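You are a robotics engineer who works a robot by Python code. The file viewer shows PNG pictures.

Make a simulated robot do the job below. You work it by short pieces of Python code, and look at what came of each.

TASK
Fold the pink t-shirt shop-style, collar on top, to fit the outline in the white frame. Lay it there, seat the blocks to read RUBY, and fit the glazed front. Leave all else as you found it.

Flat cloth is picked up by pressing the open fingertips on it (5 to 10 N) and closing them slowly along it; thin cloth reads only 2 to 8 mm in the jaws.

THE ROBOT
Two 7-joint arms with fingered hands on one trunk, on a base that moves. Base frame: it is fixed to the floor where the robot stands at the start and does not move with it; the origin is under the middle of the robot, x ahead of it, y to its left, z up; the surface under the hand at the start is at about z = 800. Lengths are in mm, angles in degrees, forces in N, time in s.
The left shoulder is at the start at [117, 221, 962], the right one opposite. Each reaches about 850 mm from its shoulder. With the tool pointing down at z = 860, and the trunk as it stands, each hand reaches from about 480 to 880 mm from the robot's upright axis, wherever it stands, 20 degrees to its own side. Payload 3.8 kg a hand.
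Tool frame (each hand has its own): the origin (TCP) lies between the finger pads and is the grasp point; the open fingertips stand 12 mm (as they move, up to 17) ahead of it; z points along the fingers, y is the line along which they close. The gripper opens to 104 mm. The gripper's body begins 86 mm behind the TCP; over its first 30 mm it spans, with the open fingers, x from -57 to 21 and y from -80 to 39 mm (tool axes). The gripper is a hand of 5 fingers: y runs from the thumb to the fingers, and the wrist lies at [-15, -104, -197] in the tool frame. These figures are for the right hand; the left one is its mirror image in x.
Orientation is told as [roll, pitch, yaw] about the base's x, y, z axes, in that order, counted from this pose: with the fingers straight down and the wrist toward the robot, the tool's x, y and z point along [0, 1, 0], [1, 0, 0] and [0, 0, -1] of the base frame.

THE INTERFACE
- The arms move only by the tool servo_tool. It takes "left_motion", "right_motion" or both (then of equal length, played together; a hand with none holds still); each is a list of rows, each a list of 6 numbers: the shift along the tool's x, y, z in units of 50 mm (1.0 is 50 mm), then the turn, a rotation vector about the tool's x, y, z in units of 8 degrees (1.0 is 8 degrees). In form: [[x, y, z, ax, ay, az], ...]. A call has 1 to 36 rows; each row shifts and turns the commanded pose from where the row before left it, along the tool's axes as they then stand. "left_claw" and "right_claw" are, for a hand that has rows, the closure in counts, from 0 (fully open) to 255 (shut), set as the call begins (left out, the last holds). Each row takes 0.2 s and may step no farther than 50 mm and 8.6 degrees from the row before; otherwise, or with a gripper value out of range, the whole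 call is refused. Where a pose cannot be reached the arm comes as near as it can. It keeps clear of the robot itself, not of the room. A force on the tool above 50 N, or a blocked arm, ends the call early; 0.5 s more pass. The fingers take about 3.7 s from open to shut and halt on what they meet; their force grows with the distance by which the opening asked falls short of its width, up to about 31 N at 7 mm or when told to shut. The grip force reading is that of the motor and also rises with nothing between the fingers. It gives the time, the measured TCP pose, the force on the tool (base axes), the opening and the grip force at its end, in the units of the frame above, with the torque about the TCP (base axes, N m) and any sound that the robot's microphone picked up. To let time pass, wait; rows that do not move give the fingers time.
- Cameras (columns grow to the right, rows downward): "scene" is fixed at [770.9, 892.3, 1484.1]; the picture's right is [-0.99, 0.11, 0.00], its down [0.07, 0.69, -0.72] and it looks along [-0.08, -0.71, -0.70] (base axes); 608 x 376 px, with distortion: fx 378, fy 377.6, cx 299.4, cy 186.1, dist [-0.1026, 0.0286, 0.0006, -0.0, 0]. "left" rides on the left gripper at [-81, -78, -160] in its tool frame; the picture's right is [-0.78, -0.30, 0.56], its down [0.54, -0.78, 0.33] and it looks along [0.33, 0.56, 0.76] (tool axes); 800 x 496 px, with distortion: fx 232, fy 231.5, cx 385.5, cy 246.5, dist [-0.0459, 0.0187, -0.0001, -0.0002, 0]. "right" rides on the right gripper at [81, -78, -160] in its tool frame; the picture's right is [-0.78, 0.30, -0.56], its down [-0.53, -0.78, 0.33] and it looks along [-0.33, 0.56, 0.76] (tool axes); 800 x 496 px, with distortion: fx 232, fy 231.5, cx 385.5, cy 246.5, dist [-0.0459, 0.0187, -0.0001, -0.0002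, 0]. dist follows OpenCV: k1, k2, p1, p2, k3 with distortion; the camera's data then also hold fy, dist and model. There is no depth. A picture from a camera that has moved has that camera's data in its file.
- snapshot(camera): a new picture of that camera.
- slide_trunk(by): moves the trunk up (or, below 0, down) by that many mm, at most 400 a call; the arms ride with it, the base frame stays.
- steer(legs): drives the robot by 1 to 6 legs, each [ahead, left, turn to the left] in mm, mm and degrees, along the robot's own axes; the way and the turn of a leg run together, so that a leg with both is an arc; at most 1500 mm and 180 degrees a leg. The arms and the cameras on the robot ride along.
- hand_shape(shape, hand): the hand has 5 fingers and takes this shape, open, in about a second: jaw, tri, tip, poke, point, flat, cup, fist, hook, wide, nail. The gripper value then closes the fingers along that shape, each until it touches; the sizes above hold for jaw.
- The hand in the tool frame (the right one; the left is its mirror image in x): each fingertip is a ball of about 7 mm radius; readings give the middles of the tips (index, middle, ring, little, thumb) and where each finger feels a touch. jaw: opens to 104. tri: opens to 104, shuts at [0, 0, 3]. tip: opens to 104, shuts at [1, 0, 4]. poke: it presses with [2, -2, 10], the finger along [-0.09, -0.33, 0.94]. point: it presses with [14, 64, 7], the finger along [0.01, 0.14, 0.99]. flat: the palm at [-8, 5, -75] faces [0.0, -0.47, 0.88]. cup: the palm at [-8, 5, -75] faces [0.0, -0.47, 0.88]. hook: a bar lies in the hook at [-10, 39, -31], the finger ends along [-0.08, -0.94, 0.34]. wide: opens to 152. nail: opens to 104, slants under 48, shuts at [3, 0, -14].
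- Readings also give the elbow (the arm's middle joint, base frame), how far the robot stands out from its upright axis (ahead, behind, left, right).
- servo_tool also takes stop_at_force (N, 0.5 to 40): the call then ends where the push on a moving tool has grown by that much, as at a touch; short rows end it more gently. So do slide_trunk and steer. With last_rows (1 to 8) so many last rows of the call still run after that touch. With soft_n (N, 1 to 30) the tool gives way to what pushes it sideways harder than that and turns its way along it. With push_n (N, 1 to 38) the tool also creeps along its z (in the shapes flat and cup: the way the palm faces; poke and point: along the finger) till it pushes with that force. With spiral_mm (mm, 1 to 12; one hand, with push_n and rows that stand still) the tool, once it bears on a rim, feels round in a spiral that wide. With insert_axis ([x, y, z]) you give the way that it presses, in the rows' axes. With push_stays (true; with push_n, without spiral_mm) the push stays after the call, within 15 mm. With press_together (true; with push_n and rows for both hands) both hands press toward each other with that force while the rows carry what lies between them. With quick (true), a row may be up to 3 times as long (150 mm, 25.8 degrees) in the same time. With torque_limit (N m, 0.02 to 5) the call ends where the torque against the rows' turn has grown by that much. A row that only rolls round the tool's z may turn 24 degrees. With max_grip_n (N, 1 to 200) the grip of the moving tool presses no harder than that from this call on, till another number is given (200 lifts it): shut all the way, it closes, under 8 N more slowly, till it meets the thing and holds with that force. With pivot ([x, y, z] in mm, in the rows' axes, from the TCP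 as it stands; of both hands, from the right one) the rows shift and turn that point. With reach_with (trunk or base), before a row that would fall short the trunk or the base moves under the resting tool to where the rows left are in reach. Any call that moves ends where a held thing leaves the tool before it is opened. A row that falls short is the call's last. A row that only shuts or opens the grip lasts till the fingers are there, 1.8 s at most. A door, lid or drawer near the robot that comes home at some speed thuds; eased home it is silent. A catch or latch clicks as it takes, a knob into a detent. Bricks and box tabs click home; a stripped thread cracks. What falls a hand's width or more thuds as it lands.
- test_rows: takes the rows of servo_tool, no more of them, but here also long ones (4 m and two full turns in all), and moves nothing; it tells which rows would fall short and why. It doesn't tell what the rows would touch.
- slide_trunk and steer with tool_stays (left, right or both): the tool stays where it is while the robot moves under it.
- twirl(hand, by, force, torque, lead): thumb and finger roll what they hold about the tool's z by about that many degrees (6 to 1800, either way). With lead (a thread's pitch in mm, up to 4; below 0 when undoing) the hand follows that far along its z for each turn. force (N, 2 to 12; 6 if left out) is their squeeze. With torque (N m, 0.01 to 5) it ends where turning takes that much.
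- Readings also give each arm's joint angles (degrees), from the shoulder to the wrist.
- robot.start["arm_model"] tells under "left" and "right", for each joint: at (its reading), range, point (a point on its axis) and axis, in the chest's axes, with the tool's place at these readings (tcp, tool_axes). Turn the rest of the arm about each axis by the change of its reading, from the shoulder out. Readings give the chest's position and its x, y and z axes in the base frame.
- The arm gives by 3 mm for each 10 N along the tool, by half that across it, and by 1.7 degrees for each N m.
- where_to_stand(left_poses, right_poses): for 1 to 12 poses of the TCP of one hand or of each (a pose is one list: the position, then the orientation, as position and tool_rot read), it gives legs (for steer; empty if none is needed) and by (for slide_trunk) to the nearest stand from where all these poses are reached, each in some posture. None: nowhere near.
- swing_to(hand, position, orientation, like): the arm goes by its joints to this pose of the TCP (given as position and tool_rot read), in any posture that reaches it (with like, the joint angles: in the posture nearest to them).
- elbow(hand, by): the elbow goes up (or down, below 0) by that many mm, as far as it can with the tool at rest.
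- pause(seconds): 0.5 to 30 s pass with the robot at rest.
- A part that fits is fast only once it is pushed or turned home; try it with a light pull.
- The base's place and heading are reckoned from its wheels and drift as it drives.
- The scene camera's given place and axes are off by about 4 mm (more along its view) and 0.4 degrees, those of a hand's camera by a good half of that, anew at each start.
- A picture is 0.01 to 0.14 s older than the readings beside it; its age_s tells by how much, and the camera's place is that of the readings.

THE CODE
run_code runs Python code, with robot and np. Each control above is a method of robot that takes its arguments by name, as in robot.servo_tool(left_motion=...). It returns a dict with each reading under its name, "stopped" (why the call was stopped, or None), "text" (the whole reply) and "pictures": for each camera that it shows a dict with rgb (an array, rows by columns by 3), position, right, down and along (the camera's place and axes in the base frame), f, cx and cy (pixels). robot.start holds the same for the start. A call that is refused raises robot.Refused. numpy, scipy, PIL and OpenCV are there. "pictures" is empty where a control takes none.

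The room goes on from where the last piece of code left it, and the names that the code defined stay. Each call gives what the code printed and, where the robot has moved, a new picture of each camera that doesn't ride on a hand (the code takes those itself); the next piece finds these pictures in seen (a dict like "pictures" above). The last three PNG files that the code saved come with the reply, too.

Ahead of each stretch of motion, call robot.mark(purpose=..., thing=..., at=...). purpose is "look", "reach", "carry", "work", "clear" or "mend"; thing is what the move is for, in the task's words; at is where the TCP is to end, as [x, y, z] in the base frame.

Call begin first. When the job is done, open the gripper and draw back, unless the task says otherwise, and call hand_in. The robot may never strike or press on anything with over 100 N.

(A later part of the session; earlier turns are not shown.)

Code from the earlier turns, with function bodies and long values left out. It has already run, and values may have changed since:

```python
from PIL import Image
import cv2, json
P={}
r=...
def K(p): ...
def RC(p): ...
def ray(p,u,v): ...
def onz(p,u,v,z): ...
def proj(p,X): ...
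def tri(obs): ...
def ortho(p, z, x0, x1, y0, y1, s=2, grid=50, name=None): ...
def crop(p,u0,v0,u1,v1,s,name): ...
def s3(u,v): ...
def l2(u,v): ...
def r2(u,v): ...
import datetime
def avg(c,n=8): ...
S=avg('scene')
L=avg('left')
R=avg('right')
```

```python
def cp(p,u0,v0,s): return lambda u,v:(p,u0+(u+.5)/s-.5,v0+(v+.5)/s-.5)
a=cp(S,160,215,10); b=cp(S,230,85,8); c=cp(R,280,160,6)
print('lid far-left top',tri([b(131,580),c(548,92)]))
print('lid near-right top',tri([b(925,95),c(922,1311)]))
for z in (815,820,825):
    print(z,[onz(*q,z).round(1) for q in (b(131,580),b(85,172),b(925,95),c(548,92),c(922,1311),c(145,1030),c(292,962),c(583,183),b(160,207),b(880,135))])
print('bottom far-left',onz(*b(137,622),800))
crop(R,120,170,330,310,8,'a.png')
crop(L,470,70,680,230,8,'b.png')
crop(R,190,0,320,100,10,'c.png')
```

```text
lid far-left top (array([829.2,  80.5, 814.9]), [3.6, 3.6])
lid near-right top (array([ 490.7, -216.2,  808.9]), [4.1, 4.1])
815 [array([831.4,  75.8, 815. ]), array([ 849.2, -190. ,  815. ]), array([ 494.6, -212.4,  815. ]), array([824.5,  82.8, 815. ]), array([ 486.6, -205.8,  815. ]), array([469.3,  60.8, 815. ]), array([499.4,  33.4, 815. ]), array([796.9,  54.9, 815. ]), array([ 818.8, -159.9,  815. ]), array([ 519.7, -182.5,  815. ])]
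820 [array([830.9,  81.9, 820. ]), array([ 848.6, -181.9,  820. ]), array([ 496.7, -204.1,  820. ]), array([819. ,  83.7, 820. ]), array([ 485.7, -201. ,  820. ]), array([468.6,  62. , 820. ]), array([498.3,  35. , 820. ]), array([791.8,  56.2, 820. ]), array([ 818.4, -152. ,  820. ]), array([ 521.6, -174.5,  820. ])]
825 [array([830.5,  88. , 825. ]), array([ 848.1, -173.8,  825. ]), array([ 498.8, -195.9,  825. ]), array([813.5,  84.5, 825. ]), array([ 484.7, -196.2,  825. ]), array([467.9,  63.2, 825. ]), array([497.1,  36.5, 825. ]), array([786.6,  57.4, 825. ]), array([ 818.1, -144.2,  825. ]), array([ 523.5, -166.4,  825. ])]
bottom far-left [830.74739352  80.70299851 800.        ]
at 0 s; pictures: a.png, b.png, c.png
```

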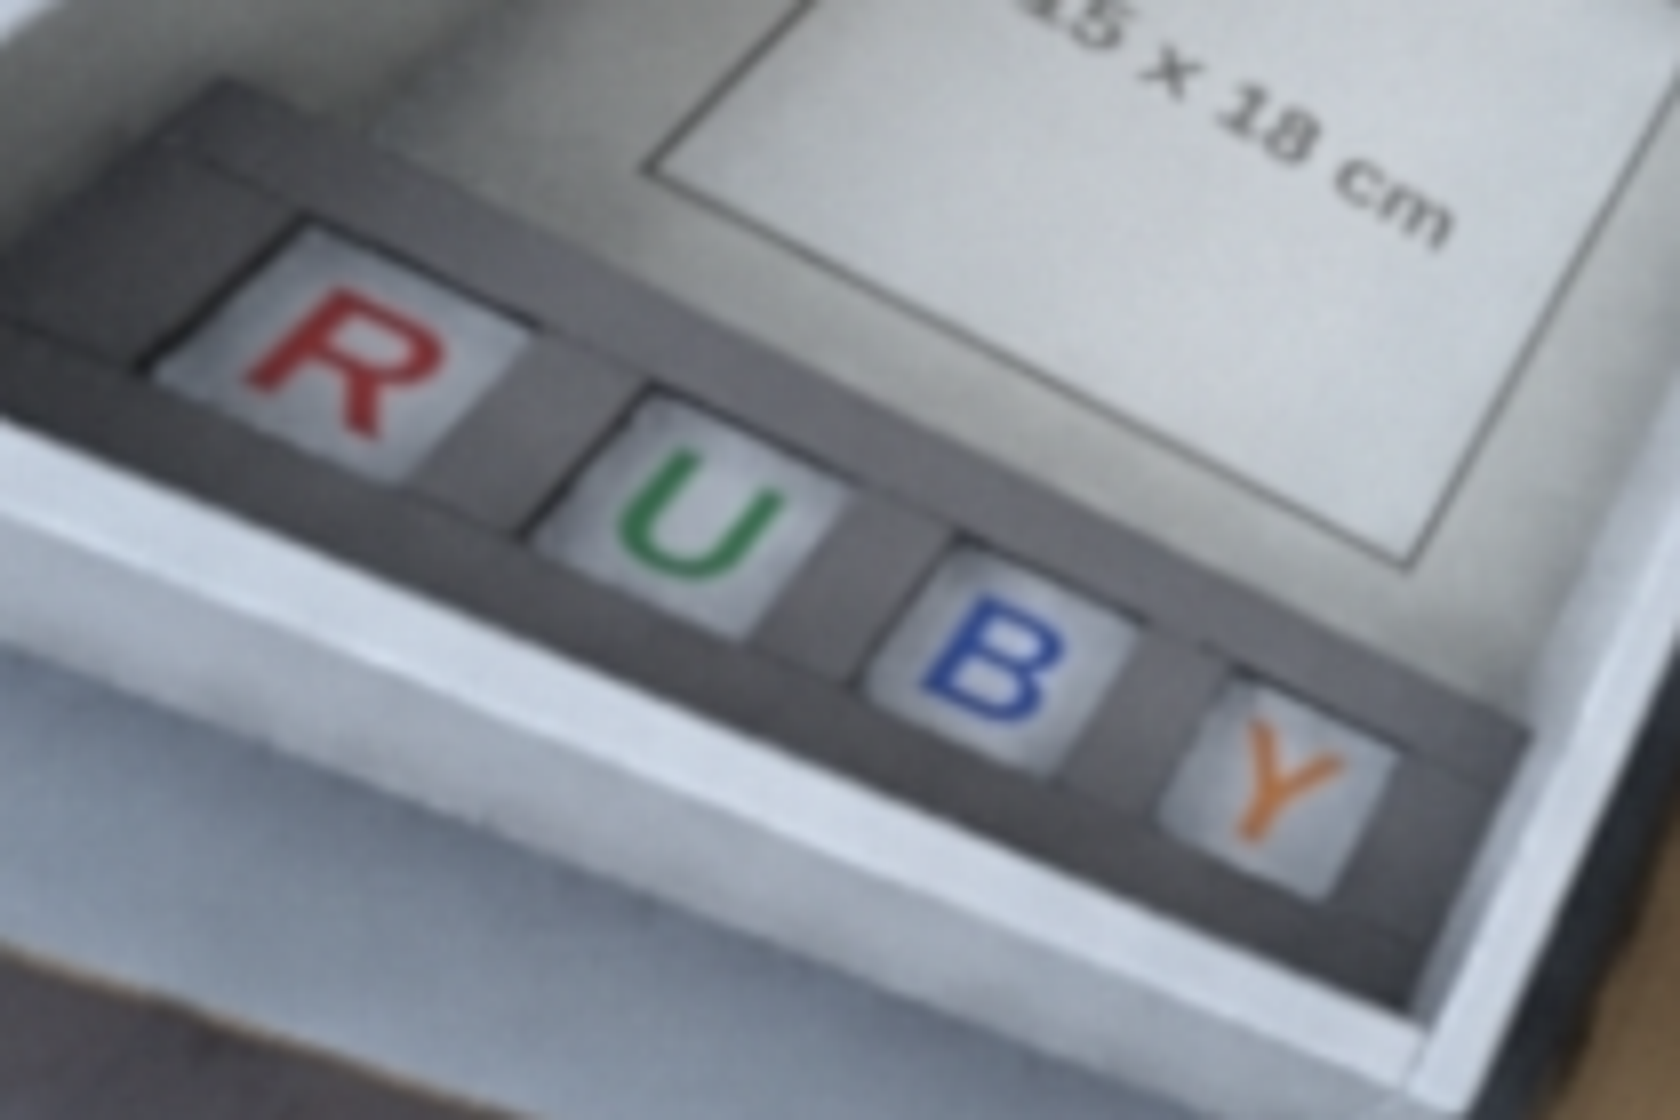

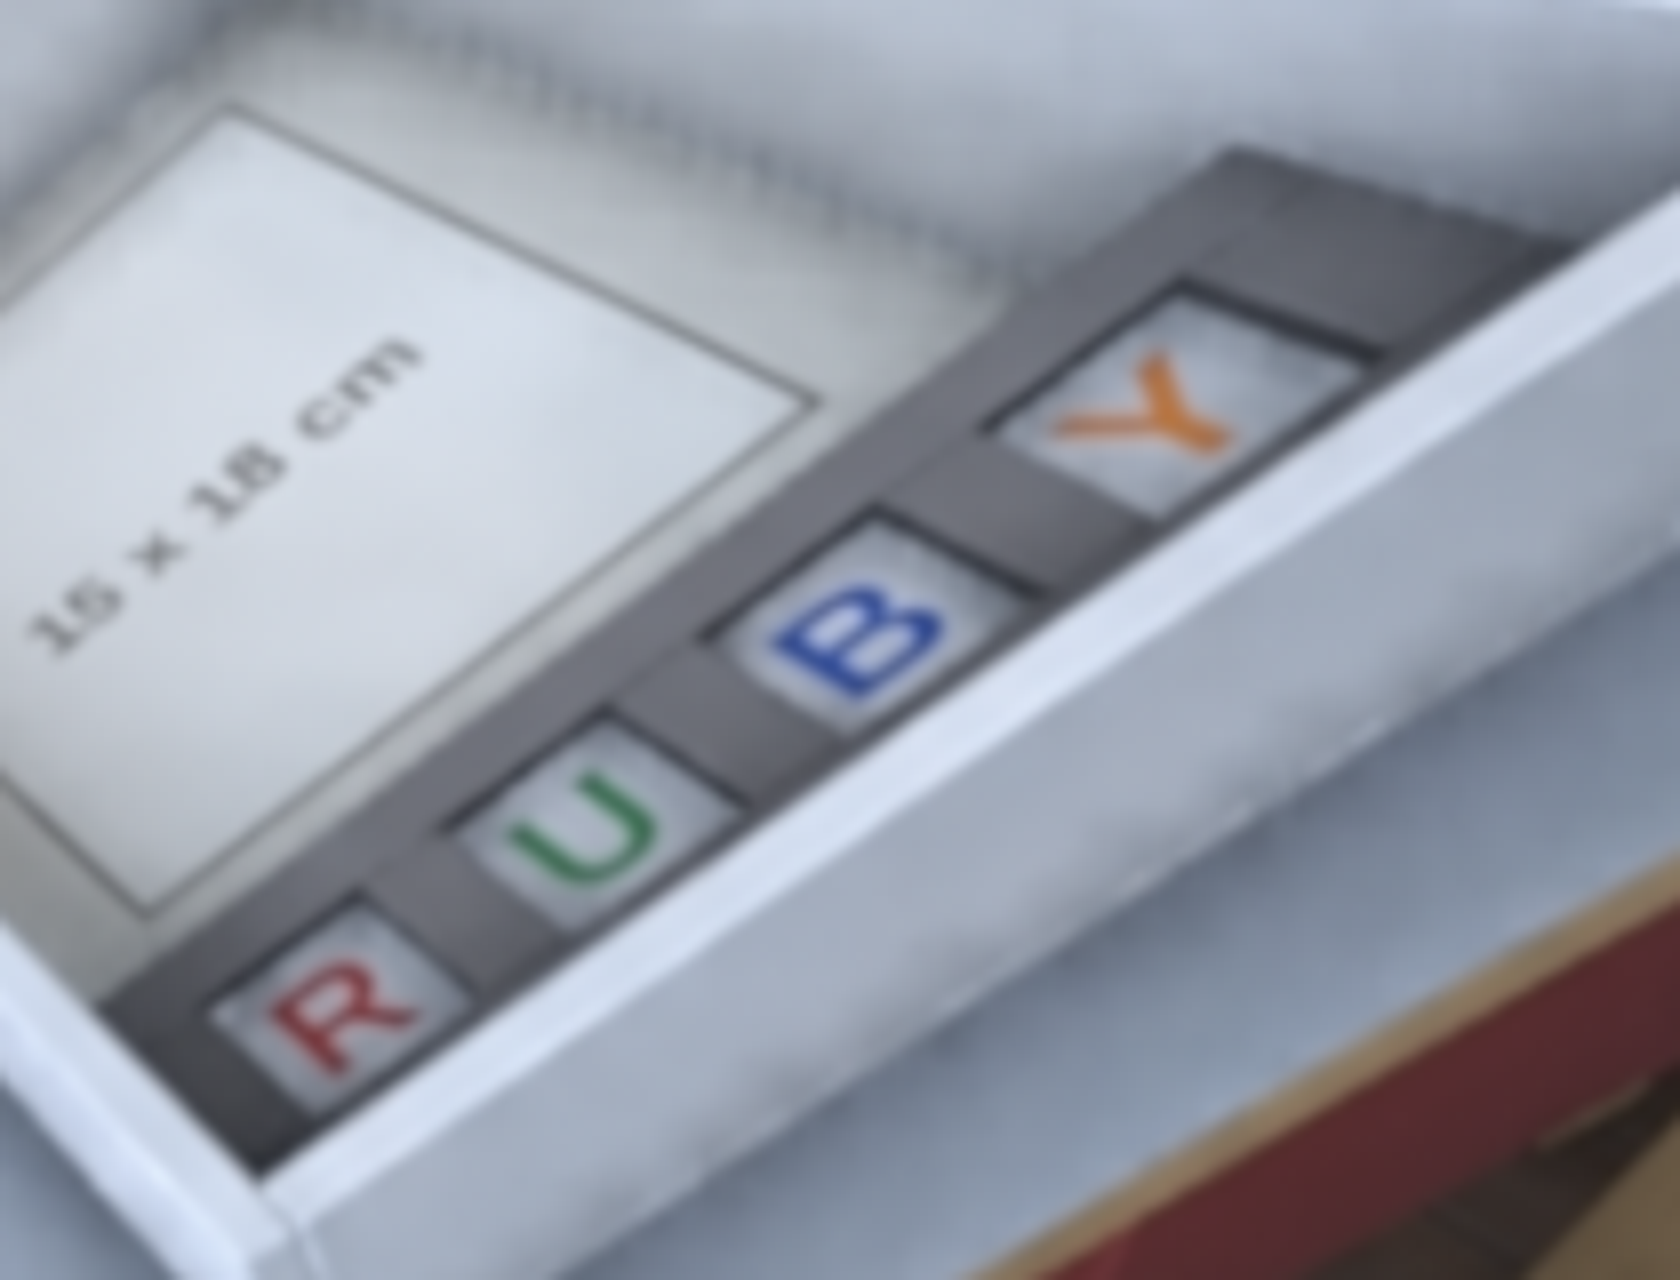

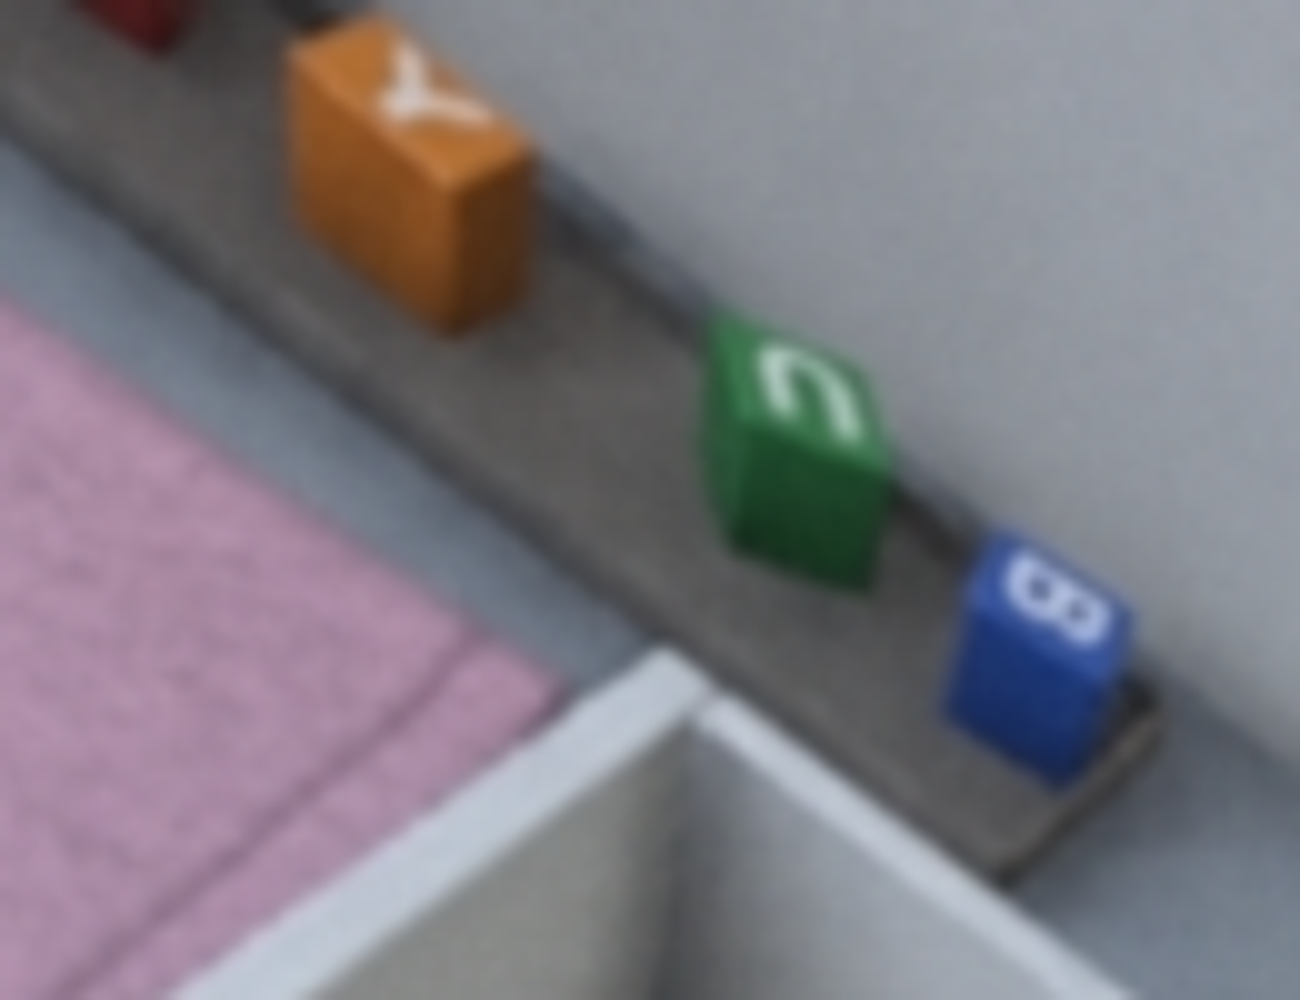

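```python
a=cp(R,120,170,8); b2=cp(L,470,70,8); b=cp(S,230,85,8)
socks={'R':([(305,212),(542,327),(405,490),(135,368)],[(198,1012),(357,888),(478,995),(315,1120)]),
'U':([(650,380),(862,487),(748,645),(515,537)],[(440,832),(607,703),(752,808),(570,938)]),
'B':([(955,530),(1148,625),(1050,783),(850,688)],[(697,640),(878,503),(1048,598),(845,738)]),
'Y':([(1232,668),(1410,748),(1330,905),(1155,830)],[(978,435),(1183,277),(1388,355),(1155,522)])}
for k,(A,B) in socks.items():
    X=[tri([a(*p),b2(*q)]) for p,q in zip(A,B)]
    print(k,X,np.mean([x[0] for x in X],0))
print('rail far right',tri([a(1533,735),b2(1238,143),b(910,508)]))
print('outline NR',tri([a(1408,572),b2(820,402),b(812,670)]))
from scipy.spatial.transform import Rotation as Ro
R0m=np.array([[0,1,0],[1,0,0],[0,0,-1.]]).T
def rpy2R(rpy): return Ro.from_euler('xyz',rpy,degrees=True).as_matrix()@R0m
def R2rpy(Rm): return Ro.from_matrix(Rm@R0m.T).as_euler('xyz',degrees=True)
st=robot.start
for h in ('left','right'):
    Rm=rpy2R(st[h+'_tool_rot']); p=P[h]
    print(h,Rm.T@(p['position']-np.array(st[h+'_position'])),(Rm.T@RC(p).T).T.round(3))
crop(L,270,130,470,400,6,'a.png')
crop(S,190,320,450,376,7,'b.png')
```

```text
R [(array([532.7, 301.5, 845.9]), [0.6, 0.6]), (array([534.2, 268.4, 848.5]), [1.0, 1.0]), (array([503.8, 265.9, 846.2]), [1.3, 1.3]), (array([500.8, 298.6, 846.9]), [0.2, 0.2])] [517.875 283.6   846.875]
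U [(array([534.9, 252.7, 848.4]), [0.7, 0.7]), (array([537.2, 220.1, 848.6]), [1.5, 1.5]), (array([506.4, 217.6, 846.4]), [1.0, 1.0]), (array([503.9, 250.5, 847.6]), [0.4, 0.4])] [520.6   235.225 847.75 ]
B [(array([537.5, 204.8, 849.8]), [0.9, 0.9]), (array([540.5, 172.3, 848.8]), [1.5, 1.5]), (array([509.1, 170.1, 847.8]), [1.3, 1.3]), (array([507.4, 202.2, 848. ]), [1.0, 1.0])] [523.625 187.35  848.6  ]
Y [(array([540.7, 157. , 849.4]), [1.3, 1.3]), (array([544.3, 124.3, 848.9]), [1.5, 1.5]), (array([512.7, 122.1, 848.6]), [1.6, 1.6]), (array([511.2, 152.7, 845.8]), [1.7, 1.7])] [527.225 139.025 848.175]
rail far right (array([562.8, 103.4, 844.5]), [4.2, 1.7, 2.7])
outline NR (array([598.9, 137.6, 802.5]), [5.0, 0.8, 4.3])
left [ -79.96217159  -78.20346094 -159.91166252] [[-0.776 -0.297  0.557]
 [ 0.536 -0.776  0.333]
 [ 0.334  0.556  0.761]]
right [  81.05976385  -77.82373731 -159.94499241] [[-0.776  0.295 -0.558]
 [-0.534 -0.777  0.332]
 [-0.335  0.556  0.761]]
at 0 s; pictures: a.png, b.png
```

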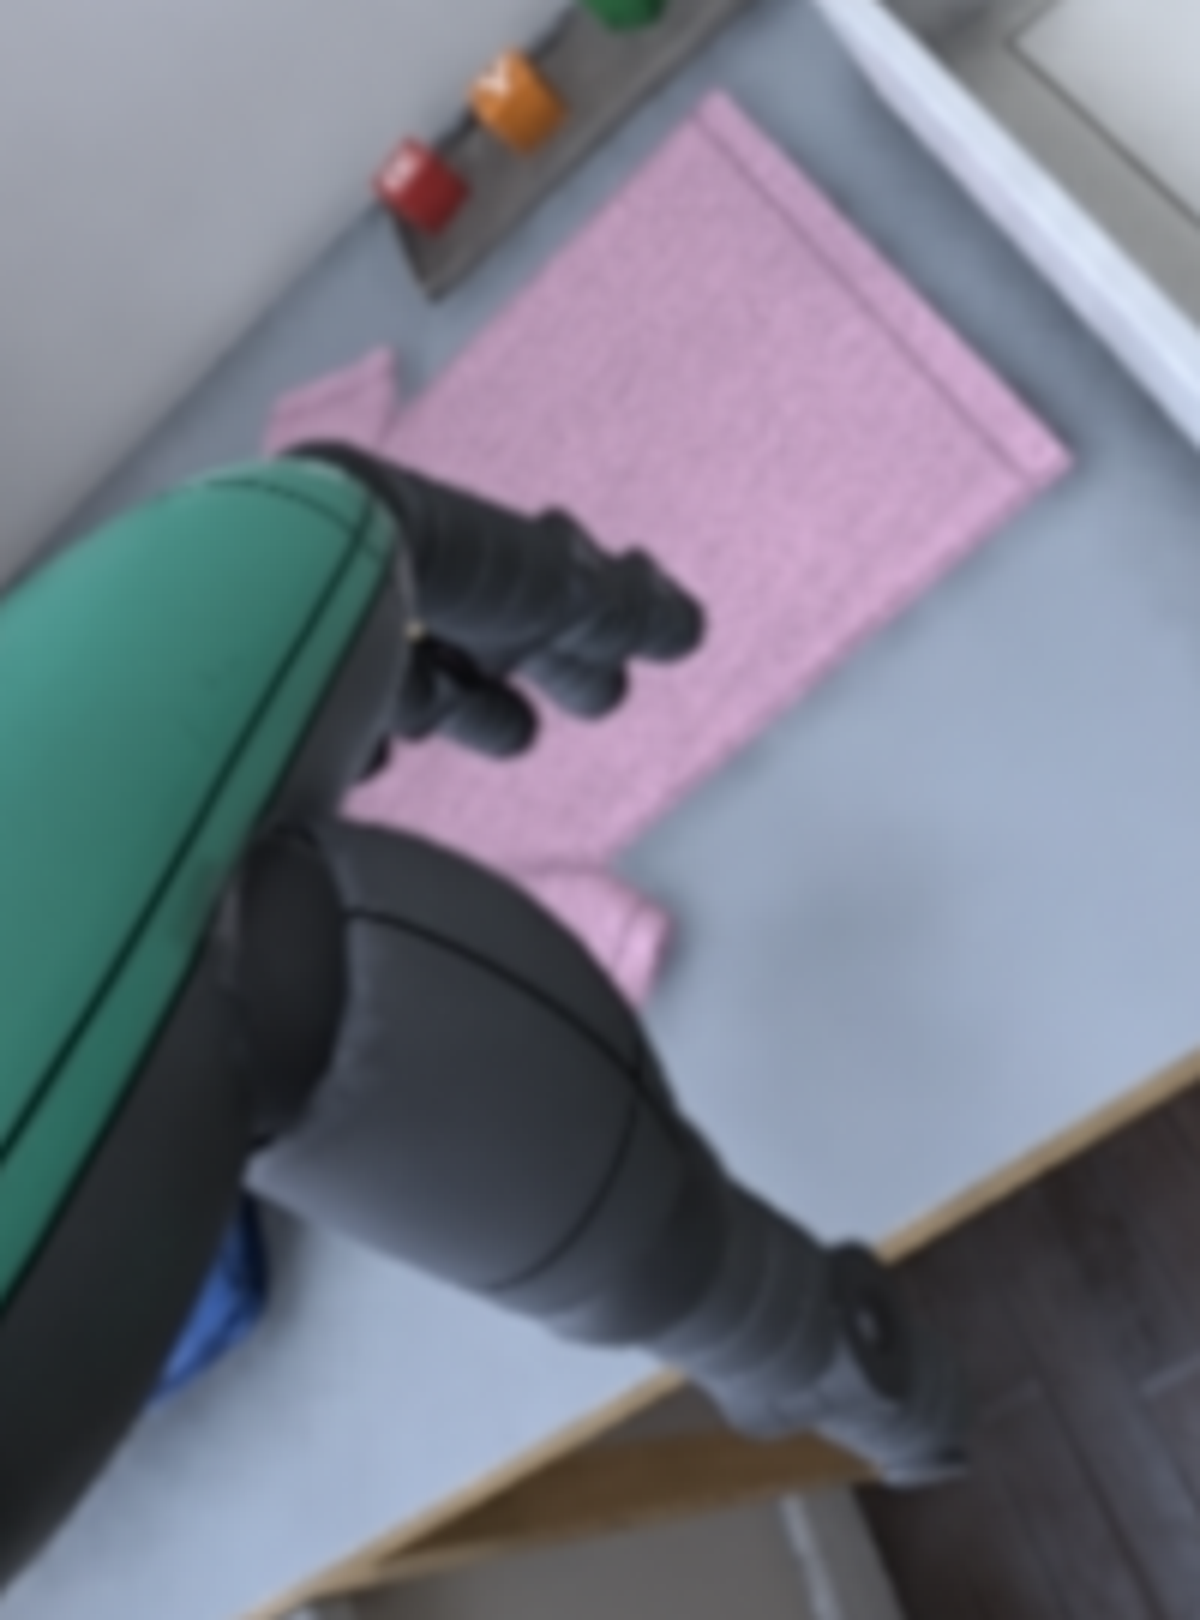

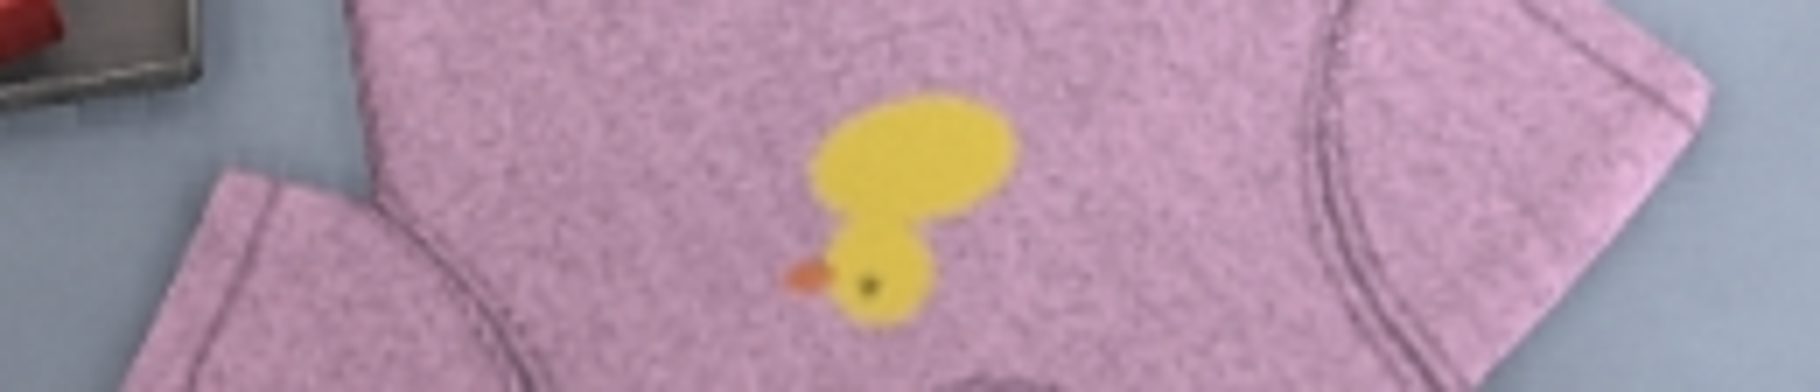

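```python
AM=robot.start['arm_model']
def fk_chest(h,q):
    m=AM[h]; Rm=np.eye(3); t=np.zeros(3); pts=[];axs=[]
    for i in range(7):
        p=np.array(m['point'][i]); ax=np.array(m['axis'][i]); ax=ax/np.linalg.norm(ax)
        pts.append(Rm@p+t); axs.append(Rm@ax)
        Ri=Ro.from_rotvec(ax*np.radians(q[i]-m['at'][i])).as_matrix()
        t=Rm@(p-Ri@p)+t; Rm=Rm@Ri
    return Rm@np.array(m['tcp'])+t, Rm@np.array(m['tool_axes']).T, np.array(pts), np.array(axs)
def chest_of(st): return np.array(st['chest position'],float), np.array(st['chest axes'],float).T
def fk(h,q,ch):
    p,Rm,pts,axs=fk_chest(h,q); c,Rc=ch
    return Rc@p+c,Rc@Rm,pts@Rc.T+c,axs@Rc.T
ch0=chest_of(st)
for h in ('left','right'):
    p,Rm,pts,_=fk(h,st[h+'_joint angles'],ch0); print(h,p.round(1),R2rpy(Rm).round(1)); print(pts.round(0))
    p,Rm,pts,axs=fk_chest(h,np.zeros(7)); print('zero',p.round(0),Rm.round(2)); print(pts.round(0),axs.round(2))
def ik(h,pos,Rt,q0,ch,it=100,center=0.0):
    lo,hi=np.array(AM[h]['range']).T; q=np.array(q0,float)
    for k in range(it):
        p,Rm,pts,axs=fk(h,q,ch)
        e=np.r_[(pos-p)/300,Ro.from_matrix(Rt@Rm.T).as_rotvec()]
        J=np.r_[np.cross(axs,p-pts).T/300,axs.T]
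        mid=(lo+hi)/2; half=(hi-lo)/2; x=(q-mid)/half
        w=1/(1+ (np.abs(x)**8)*20)
        Jw=J*w; Ji=(w[:,None])*(Jw.T@np.linalg.inv(Jw@Jw.T+1e-4*np.eye(6)))
        dq=Ji@e
        if center and k<it-8:
            N=np.eye(7)-np.linalg.pinv(J)@J
            dq+=N@(-center*np.sign(x)*np.abs(x)**5)
        n=np.abs(dq).max()
        if n>0.3: dq*=0.3/n
        q=np.clip(q+np.degrees(dq),lo+1,hi-1)
        if not center and np.linalg.norm(e)<1e-4: break
    p,Rm,pts,axs=fk(h,q,ch)
    return q,np.linalg.norm(pos-p),np.degrees(np.linalg.norm(Ro.from_matrix(Rt@Rm.T).as_rotvec())),pts[3]
r=robot.where_to_stand(left_poses=[[520,595,810,0,0,8],[885,650,810,0,0,8]],right_poses=[[615,390,810,0,0,8],[850,420,810,0,0,8]])
print(r)
```

```text
left [ 411.2  433.  1009.6] [ 0.1 -0.4  0. ]
[[ 117.  152.  962.]
 [ 117.  221.  962.]
 [ 103.  307.  957.]
 [  88.  513.  967.]
 [ 160.  511. 1049.]
 [ 305.  448. 1206.]
 [ 339.  448. 1162.]]
zero [   4.  206. -840.] [[-0.   0.8 -0.6]
 [ 1.   0.   0. ]
 [ 0.  -0.6 -0.8]]
[[  40.  152.    0.]
 [  40.  221.    0.]
 [  40.  221.  -87.]
 [  69.  221. -292.]
 [  40.  221. -397.]
 [  40.  221. -620.]
 [  40.  221. -675.]] [[ 0. -1. -0.]
 [ 1.  0.  0.]
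 [-0. -0.  1.]
 [ 0. -1. -0.]
 [-0. -0.  1.]
 [ 0. -1. -0.]
 [ 0. -0.  1.]]
right [ 493.6   65.9 1024.1] [ 0.2  0.4 -0.4]
[[ 117. -152.  962.]
 [ 117. -221.  962.]
 [ 184. -243. 1015.]
 [ 343. -266. 1144.]
 [ 374. -168. 1181.]
 [ 391.   51. 1222.]
 [ 423.   51. 1178.]]
zero [   5. -206. -840.] [[-0.   0.8 -0.6]
 [ 1.   0.   0. ]
 [ 0.  -0.6 -0.8]]
[[  40. -152.    0.]
 [  40. -221.    0.]
 [  40. -221.  -88.]
 [  69. -221. -292.]
 [  40. -221. -397.]
 [  40. -221. -620.]
 [  40. -221. -675.]] [[ 0. -1. -0.]
 [-1. -0. -0.]
 [ 0.  0. -1.]
 [ 0. -1. -0.]
 [ 0.  0. -1.]
 [ 0. -1. -0.]
 [ 0.  0. -1.]]
{'stopped': None, 'text': 'legs: [[150.0, 600.0, 0.0]]\nby: 0.0', 'legs': [[150.0, 600.0, 0.0]], 'by': 0.0, 'pictures': {}}
at 0 s; pictures: scene
```

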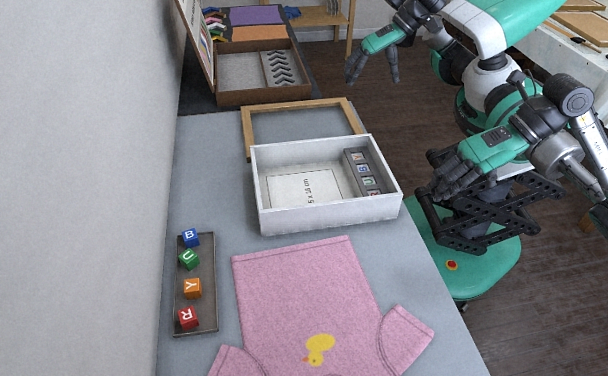

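```python
print('leg R foot',onz(*l2(1330,484),0),onz(*l2(1313,470),0))
print('leg L foot?',onz(*l2(822,752),0))
for u,v in [(550,843),(840,678),(1190,465),(1600,228)]: print('edge',onz(*l2(u,v),800))
print('drawer handle',tri([l2(1432,416),r2(519,727)]))
for u,v in [(1197,495),(1190,465),(1390,357)]:
    d=ray(*l2(u,v)); o=L['position']; 
    t=(o[0]-445+0.07*o[1])/(-d[0]-0.07*d[1]); print('drawer',o+t*d)
print('estop',tri([s3(1355,793),l2(1545,880)]))
print('base front',onz(*r2(380,838),200),onz(*l2(1297,790),200))
print('scissor',tri([s3(1262,575),r2(535,975)]))
crop(L,230,300,520,496,5,'a.png')
crop(L,560,80,800,300,6,'b.png')
crop(S,400,130,608,330,6,'c.png')
```

```text
leg R foot [ 505.75094628 -162.80426468    0.        ] [ 538.40748854 -164.34145254    0.        ]
leg L foot? [434.96068908 990.74434945   0.        ]
edge [382.94180509 910.61565969 800.        ]
edge [409.544614   516.61009015 800.        ]
edge [431.47705887 230.32022327 800.        ]
edge [449.19744086  43.51395541 800.        ]
drawer handle (array([412.6,  80.5, 701.9]), [3.1, 3.1])
drawer [429.85980929 216.28843868 722.87633357]
drawer [428.63116273 233.84053236 810.56553772]
drawer [436.56456765 120.50617637 794.40471646]
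estop (array([ 75.8, 119. , 231.4]), [1.4, 1.4])
base front [214.73727442 104.88954791 200.        ] [160.97279018 225.05328567 200.        ]
scissor (array([ 171.2, -121.9,  414.1]), [2.8, 2.8])
at 0 s; pictures: a.png, b.png, c.png
```

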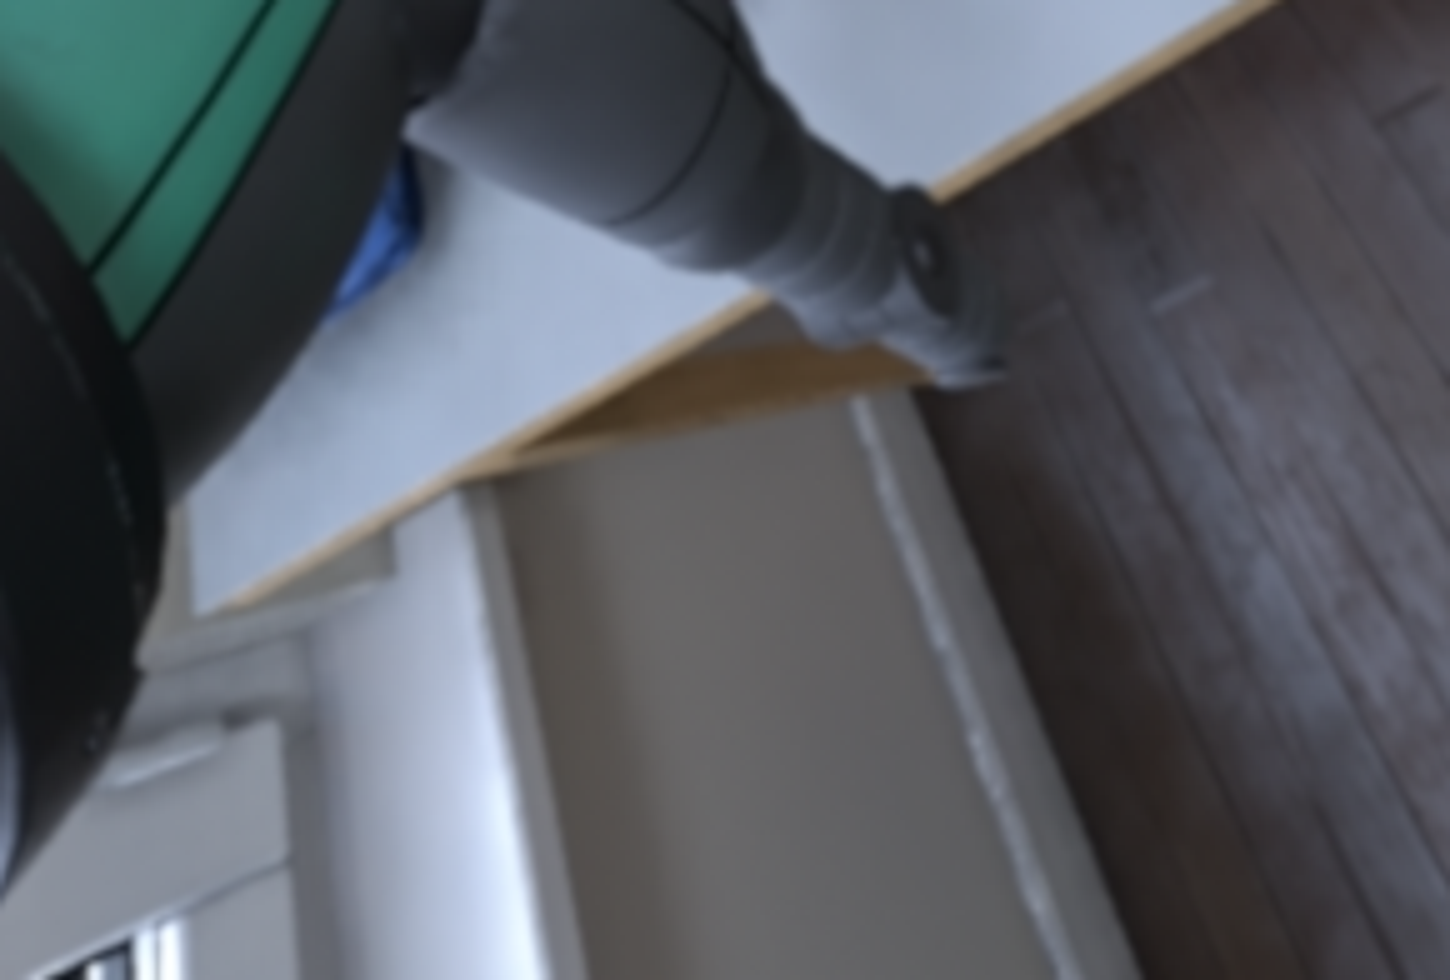

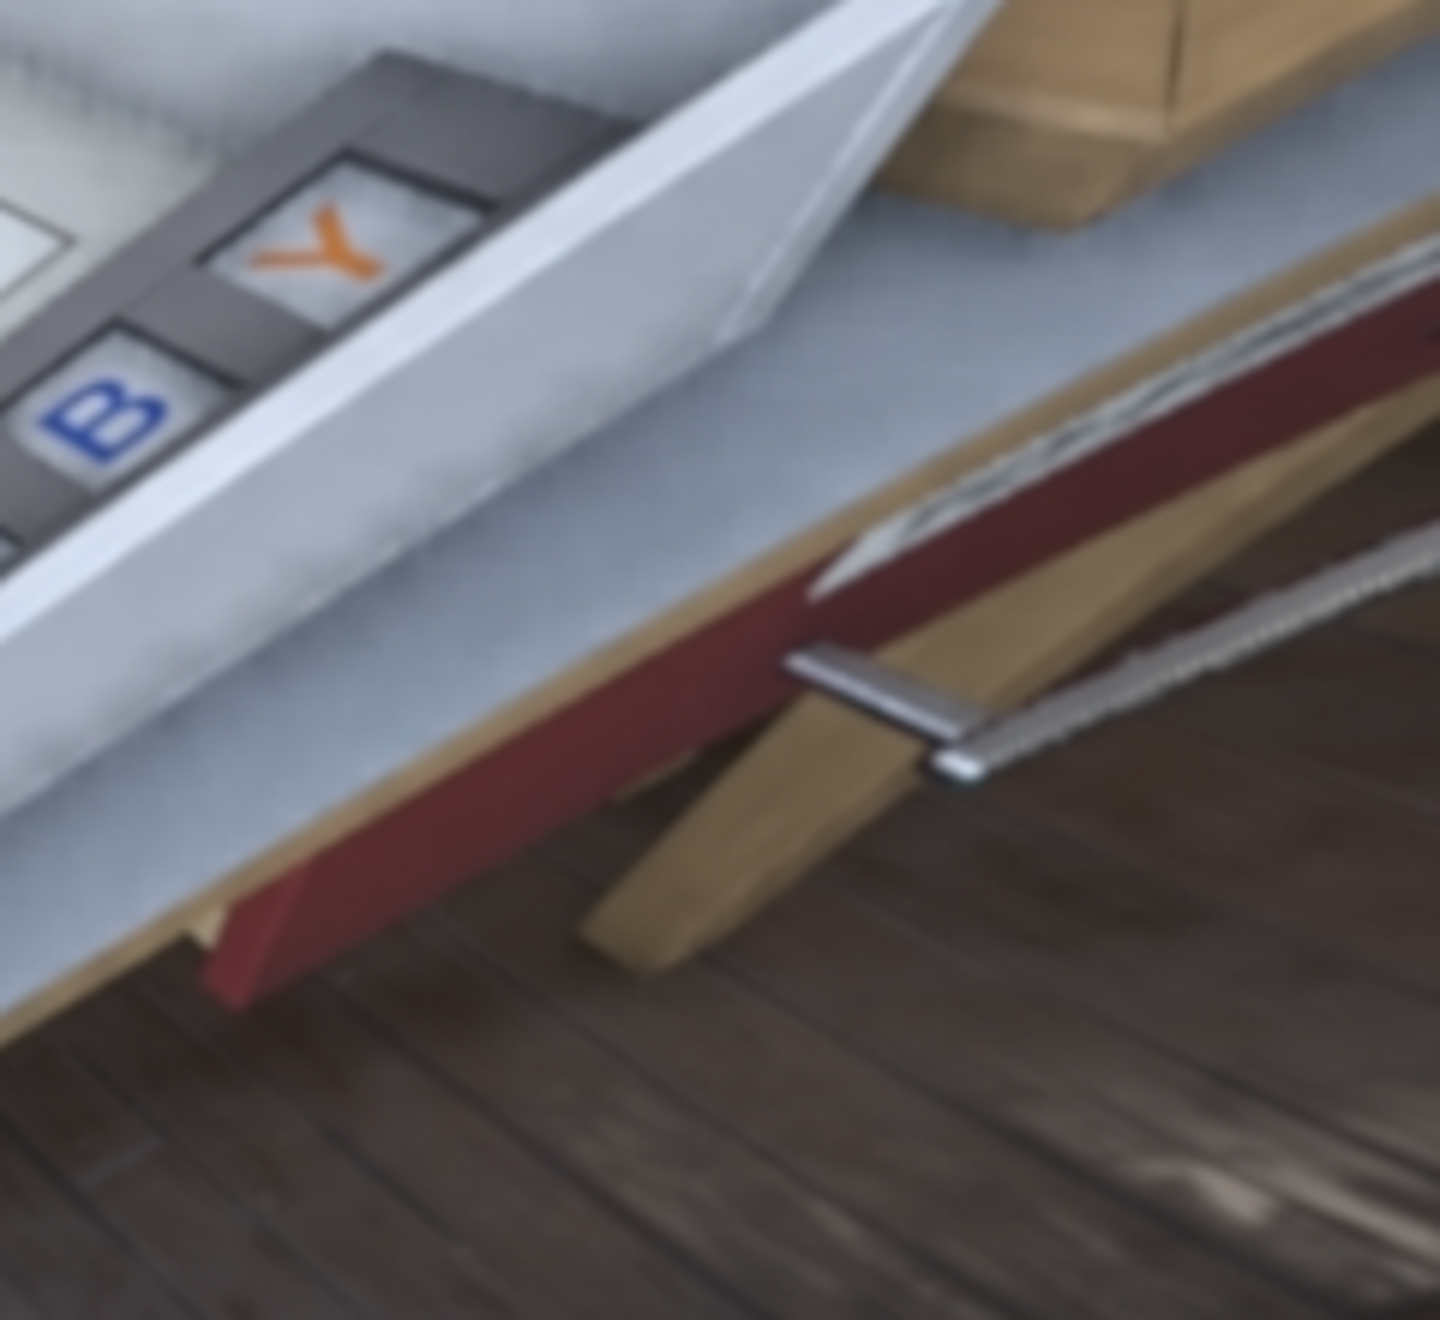

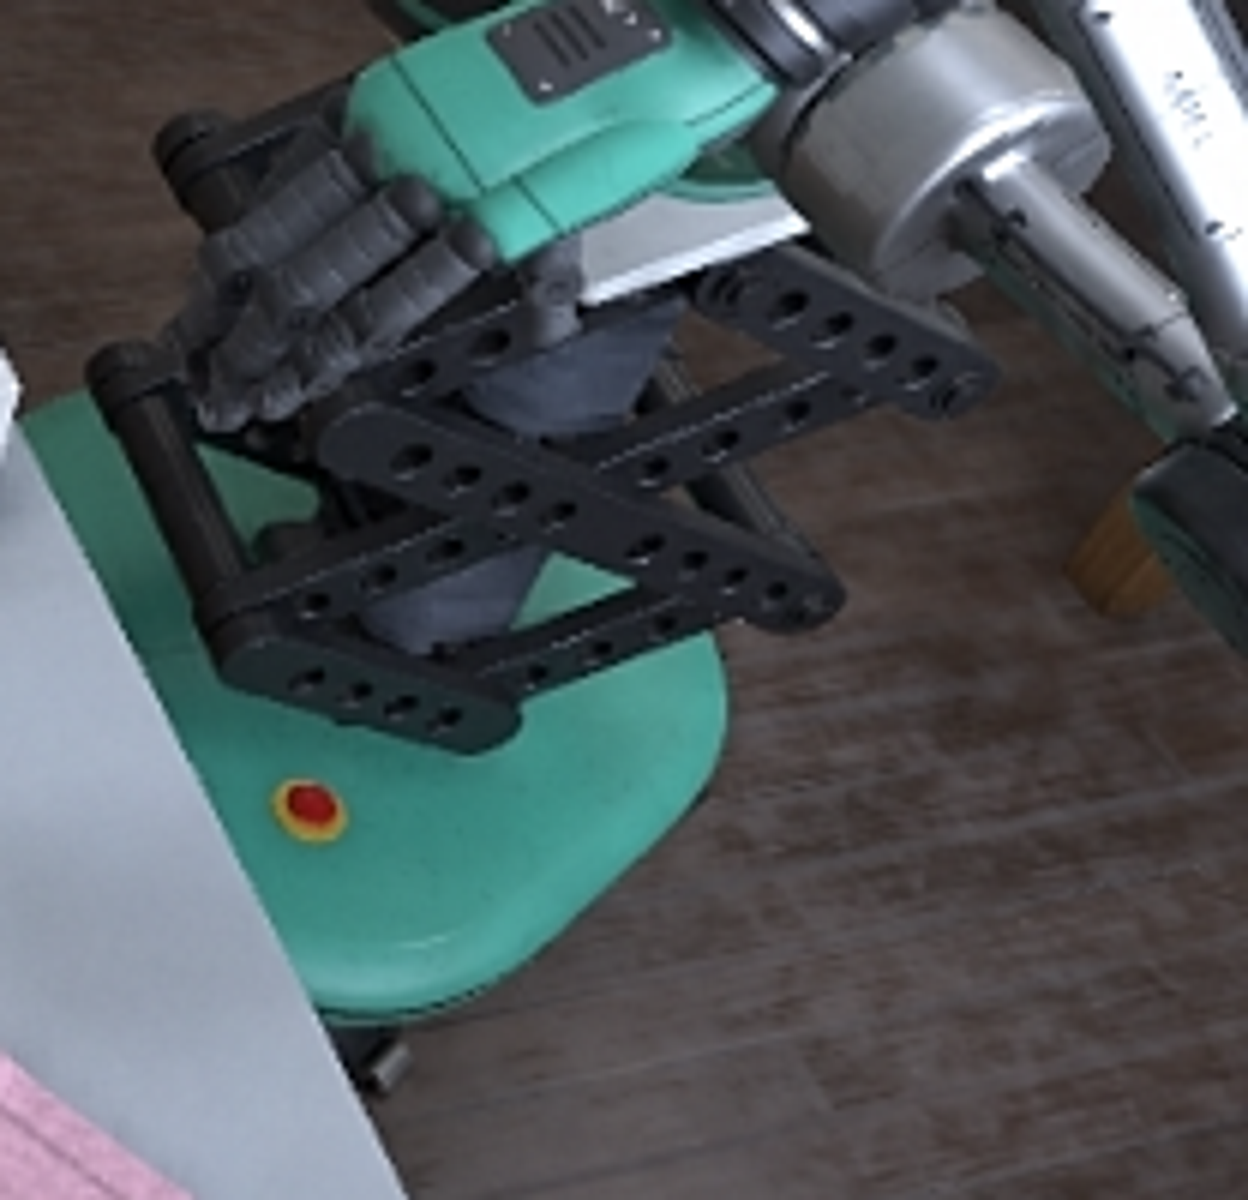

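```python
a=cp(L,230,300,5)
w1=onz(*a(915,395),0); w2=onz(*a(1140,975),0); print(w1,w2)
def onwall(q,off=0):
    d=ray(*q); o=L['position']; t_=(w2-w1)[:2]; n=np.array([-t_[1],t_[0]]); n/=np.linalg.norm(n)
    if n[1]<0:n=-n
    t=((w1[:2]-o[:2])@n-off)/(d[:2]@n); return (o+t*d).round(0)
for q in [(855,400),(500,485),(460,490),(550,975),(395,520),(310,630),(280,720),(130,770)]: print(q,onwall(a(*q)),onwall(a(*q),60))
print(onz(*a(200,612),800),onz(*a(188,500),800))
im=Image.fromarray(L['rgb']); im.resize((1600,992),Image.BICUBIC).point(lambda v:255*(v/255)**0.7).save('a.png')
```

```text
[419.95379593 985.78842469   0.        ] [-15.16274378 956.47892816   0.        ]
(855, 400) [426. 986. 113.] [417. 925. 215.]
(500, 485) [418. 986. 561.] [410. 925. 619.]
(460, 490) [420. 986. 593.] [412. 925. 648.]
(550, 975) [198. 971. 588.] [211. 912. 644.]
(395, 520) [412. 985. 644.] [404. 925. 694.]
(310, 630) [371. 982. 706.] [367. 922. 750.]
(280, 720) [338. 980. 727.] [338. 920. 769.]
(130, 770) [339. 980. 801.] [339. 920. 836.]
[385.69971536 929.36486514 800.        ] [431.65141989 937.24239129 800.        ]
at 0 s; pictures: a.png
```

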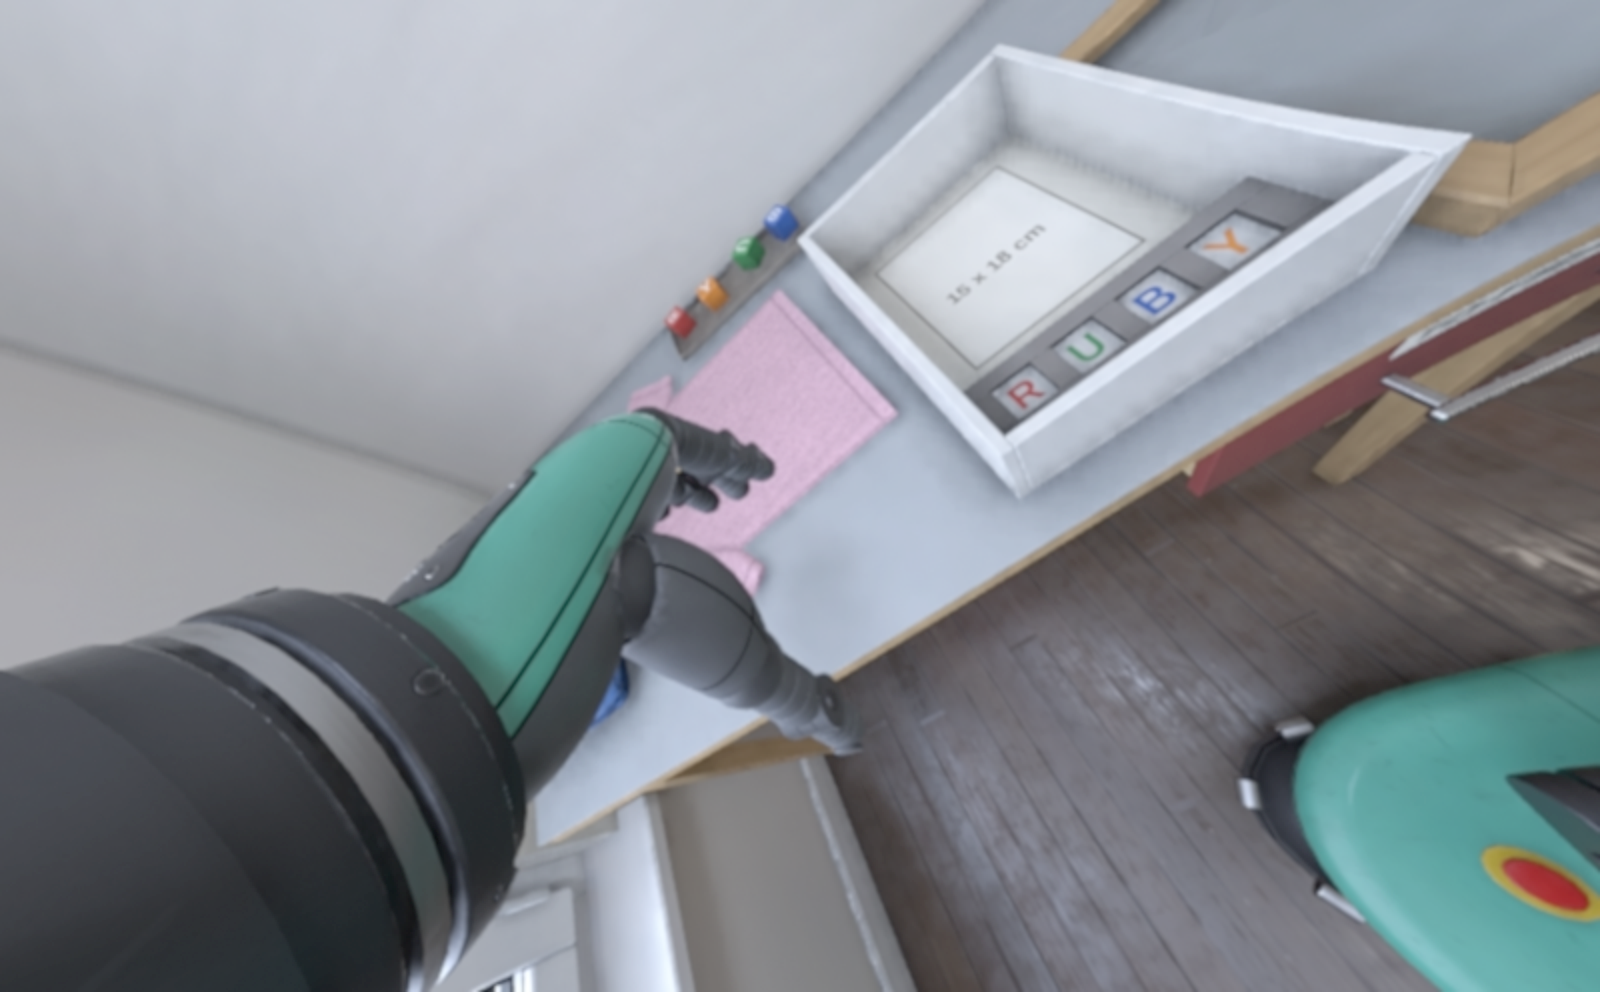

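```python
import time
def pose_of(st,h): return np.array(st[h+'_position'],float), rpy2R(st[h+'_tool_rot'])
def rows_to(p0,R0_,p1,R1_):
    return list(R0_.T@(p1-p0)/50)+list(np.degrees(Ro.from_matrix(R0_.T@R1_).as_rotvec())/8)
p0,Rr=pose_of(st,'left')
for tgt,rp in [([800,221,810],[0,0,0]),([850,221,810],[0,0,0]),([700,221,1500],[0,-60,0]),([400,300,810],[0,0,0]),([520,300,1250],[0,0,0])]:
    t=time.time(); r=robot.test_rows(left_motion=[rows_to(p0,Rr,np.array(tgt,float),rpy2R(rp))]); print(tgt,r['text'],time.time()-t)
for z in (1700,1800,1900,2000,2100):
    r=robot.where_to_stand(left_poses=[[300,221,z,0,-143,0]]); print(z,r['text'].replace('\n',' '))
```

```text
[800, 221, 810] left hand would fall short: row 1 (row 1: joint 1, 2 at its end (1 is at the shoulder); short by 14.0 mm and 0.0 degrees; another posture of the arm reaches the last pose; with reach_with the robot looks for a place from which the rows are in reach)
left fingertips at the last pose, as now bent (base frame): [[858.0, 215.0, 808.0], [859.0, 232.0, 807.0], [860.0, 249.0, 811.0], [857.0, 264.0, 830.0], [741.0, 221.0, 809.0]] 0.19462203979492188
[850, 221, 810] left hand would fall short: row 1 (row 1: joint 2 at its end (1 is at the shoulder); short by 68.0 mm and 0.0 degrees; the last pose is in reach with the trunk moved by -50.0 mm; with reach_with the robot looks for a place from which the rows are in reach)
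left fingertips at the last pose, as now bent (base frame): [[908.0, 215.0, 808.0], [909.0, 232.0, 807.0], [910.0, 249.0, 811.0], [907.0, 264.0, 830.0], [791.0, 221.0, 809.0]] 0.20338153839111328
[700, 221, 1500] left hand would fall short: row 1 (row 1: joint 2 at its end (1 is at the shoulder); short by 125.0 mm and 12.0 degrees; the last pose is in reach with the trunk moved by 150.0 mm; with reach_with the robot looks for a place from which the rows are in reach)
left fingertips at the last pose, as now bent (base frame): [[731.0, 215.0, 1549.0], [732.0, 232.0, 1550.0], [729.0, 249.0, 1553.0], [711.0, 264.0, 1559.0], [672.0, 221.0, 1448.0]] 0.1937553882598877
[400, 300, 810] left hand would fall short: row 1 (row 1: joint 4 at its end (1 is at the shoulder); short by 73.0 mm and 0.0 degrees; the last pose is in reach with the trunk moved by 100.0 mm; with reach_with the robot looks for a place from which the rows are in reach)
left fingertips at the last pose, as now bent (base frame): [[458.0, 294.0, 807.0], [459.0, 311.0, 806.0], [460.0, 328.0, 810.0], [457.0, 343.0, 829.0], [341.0, 300.0, 808.0]] 0.1191251277923584
[520, 300, 1250] every row is in reach
left fingertips at the last pose, as now bent (base frame): [[577.0, 294.0, 1247.0], [578.0, 311.0, 1246.0], [579.0, 328.0, 1250.0], [576.0, 343.0, 1269.0], [460.0, 300.0, 1248.0]] 0.051722049713134766
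1700 legs: [] by: 100.0
1800 legs: [] by: 200.0
1900 legs: [] by: 300.0
2000 legs: [[150.0, 0.0, 0.0]] by: 300.0
2100 legs: [[225.0, 0.0, 0.0]] by: 300.0
at 0 s; pictures: scene
```

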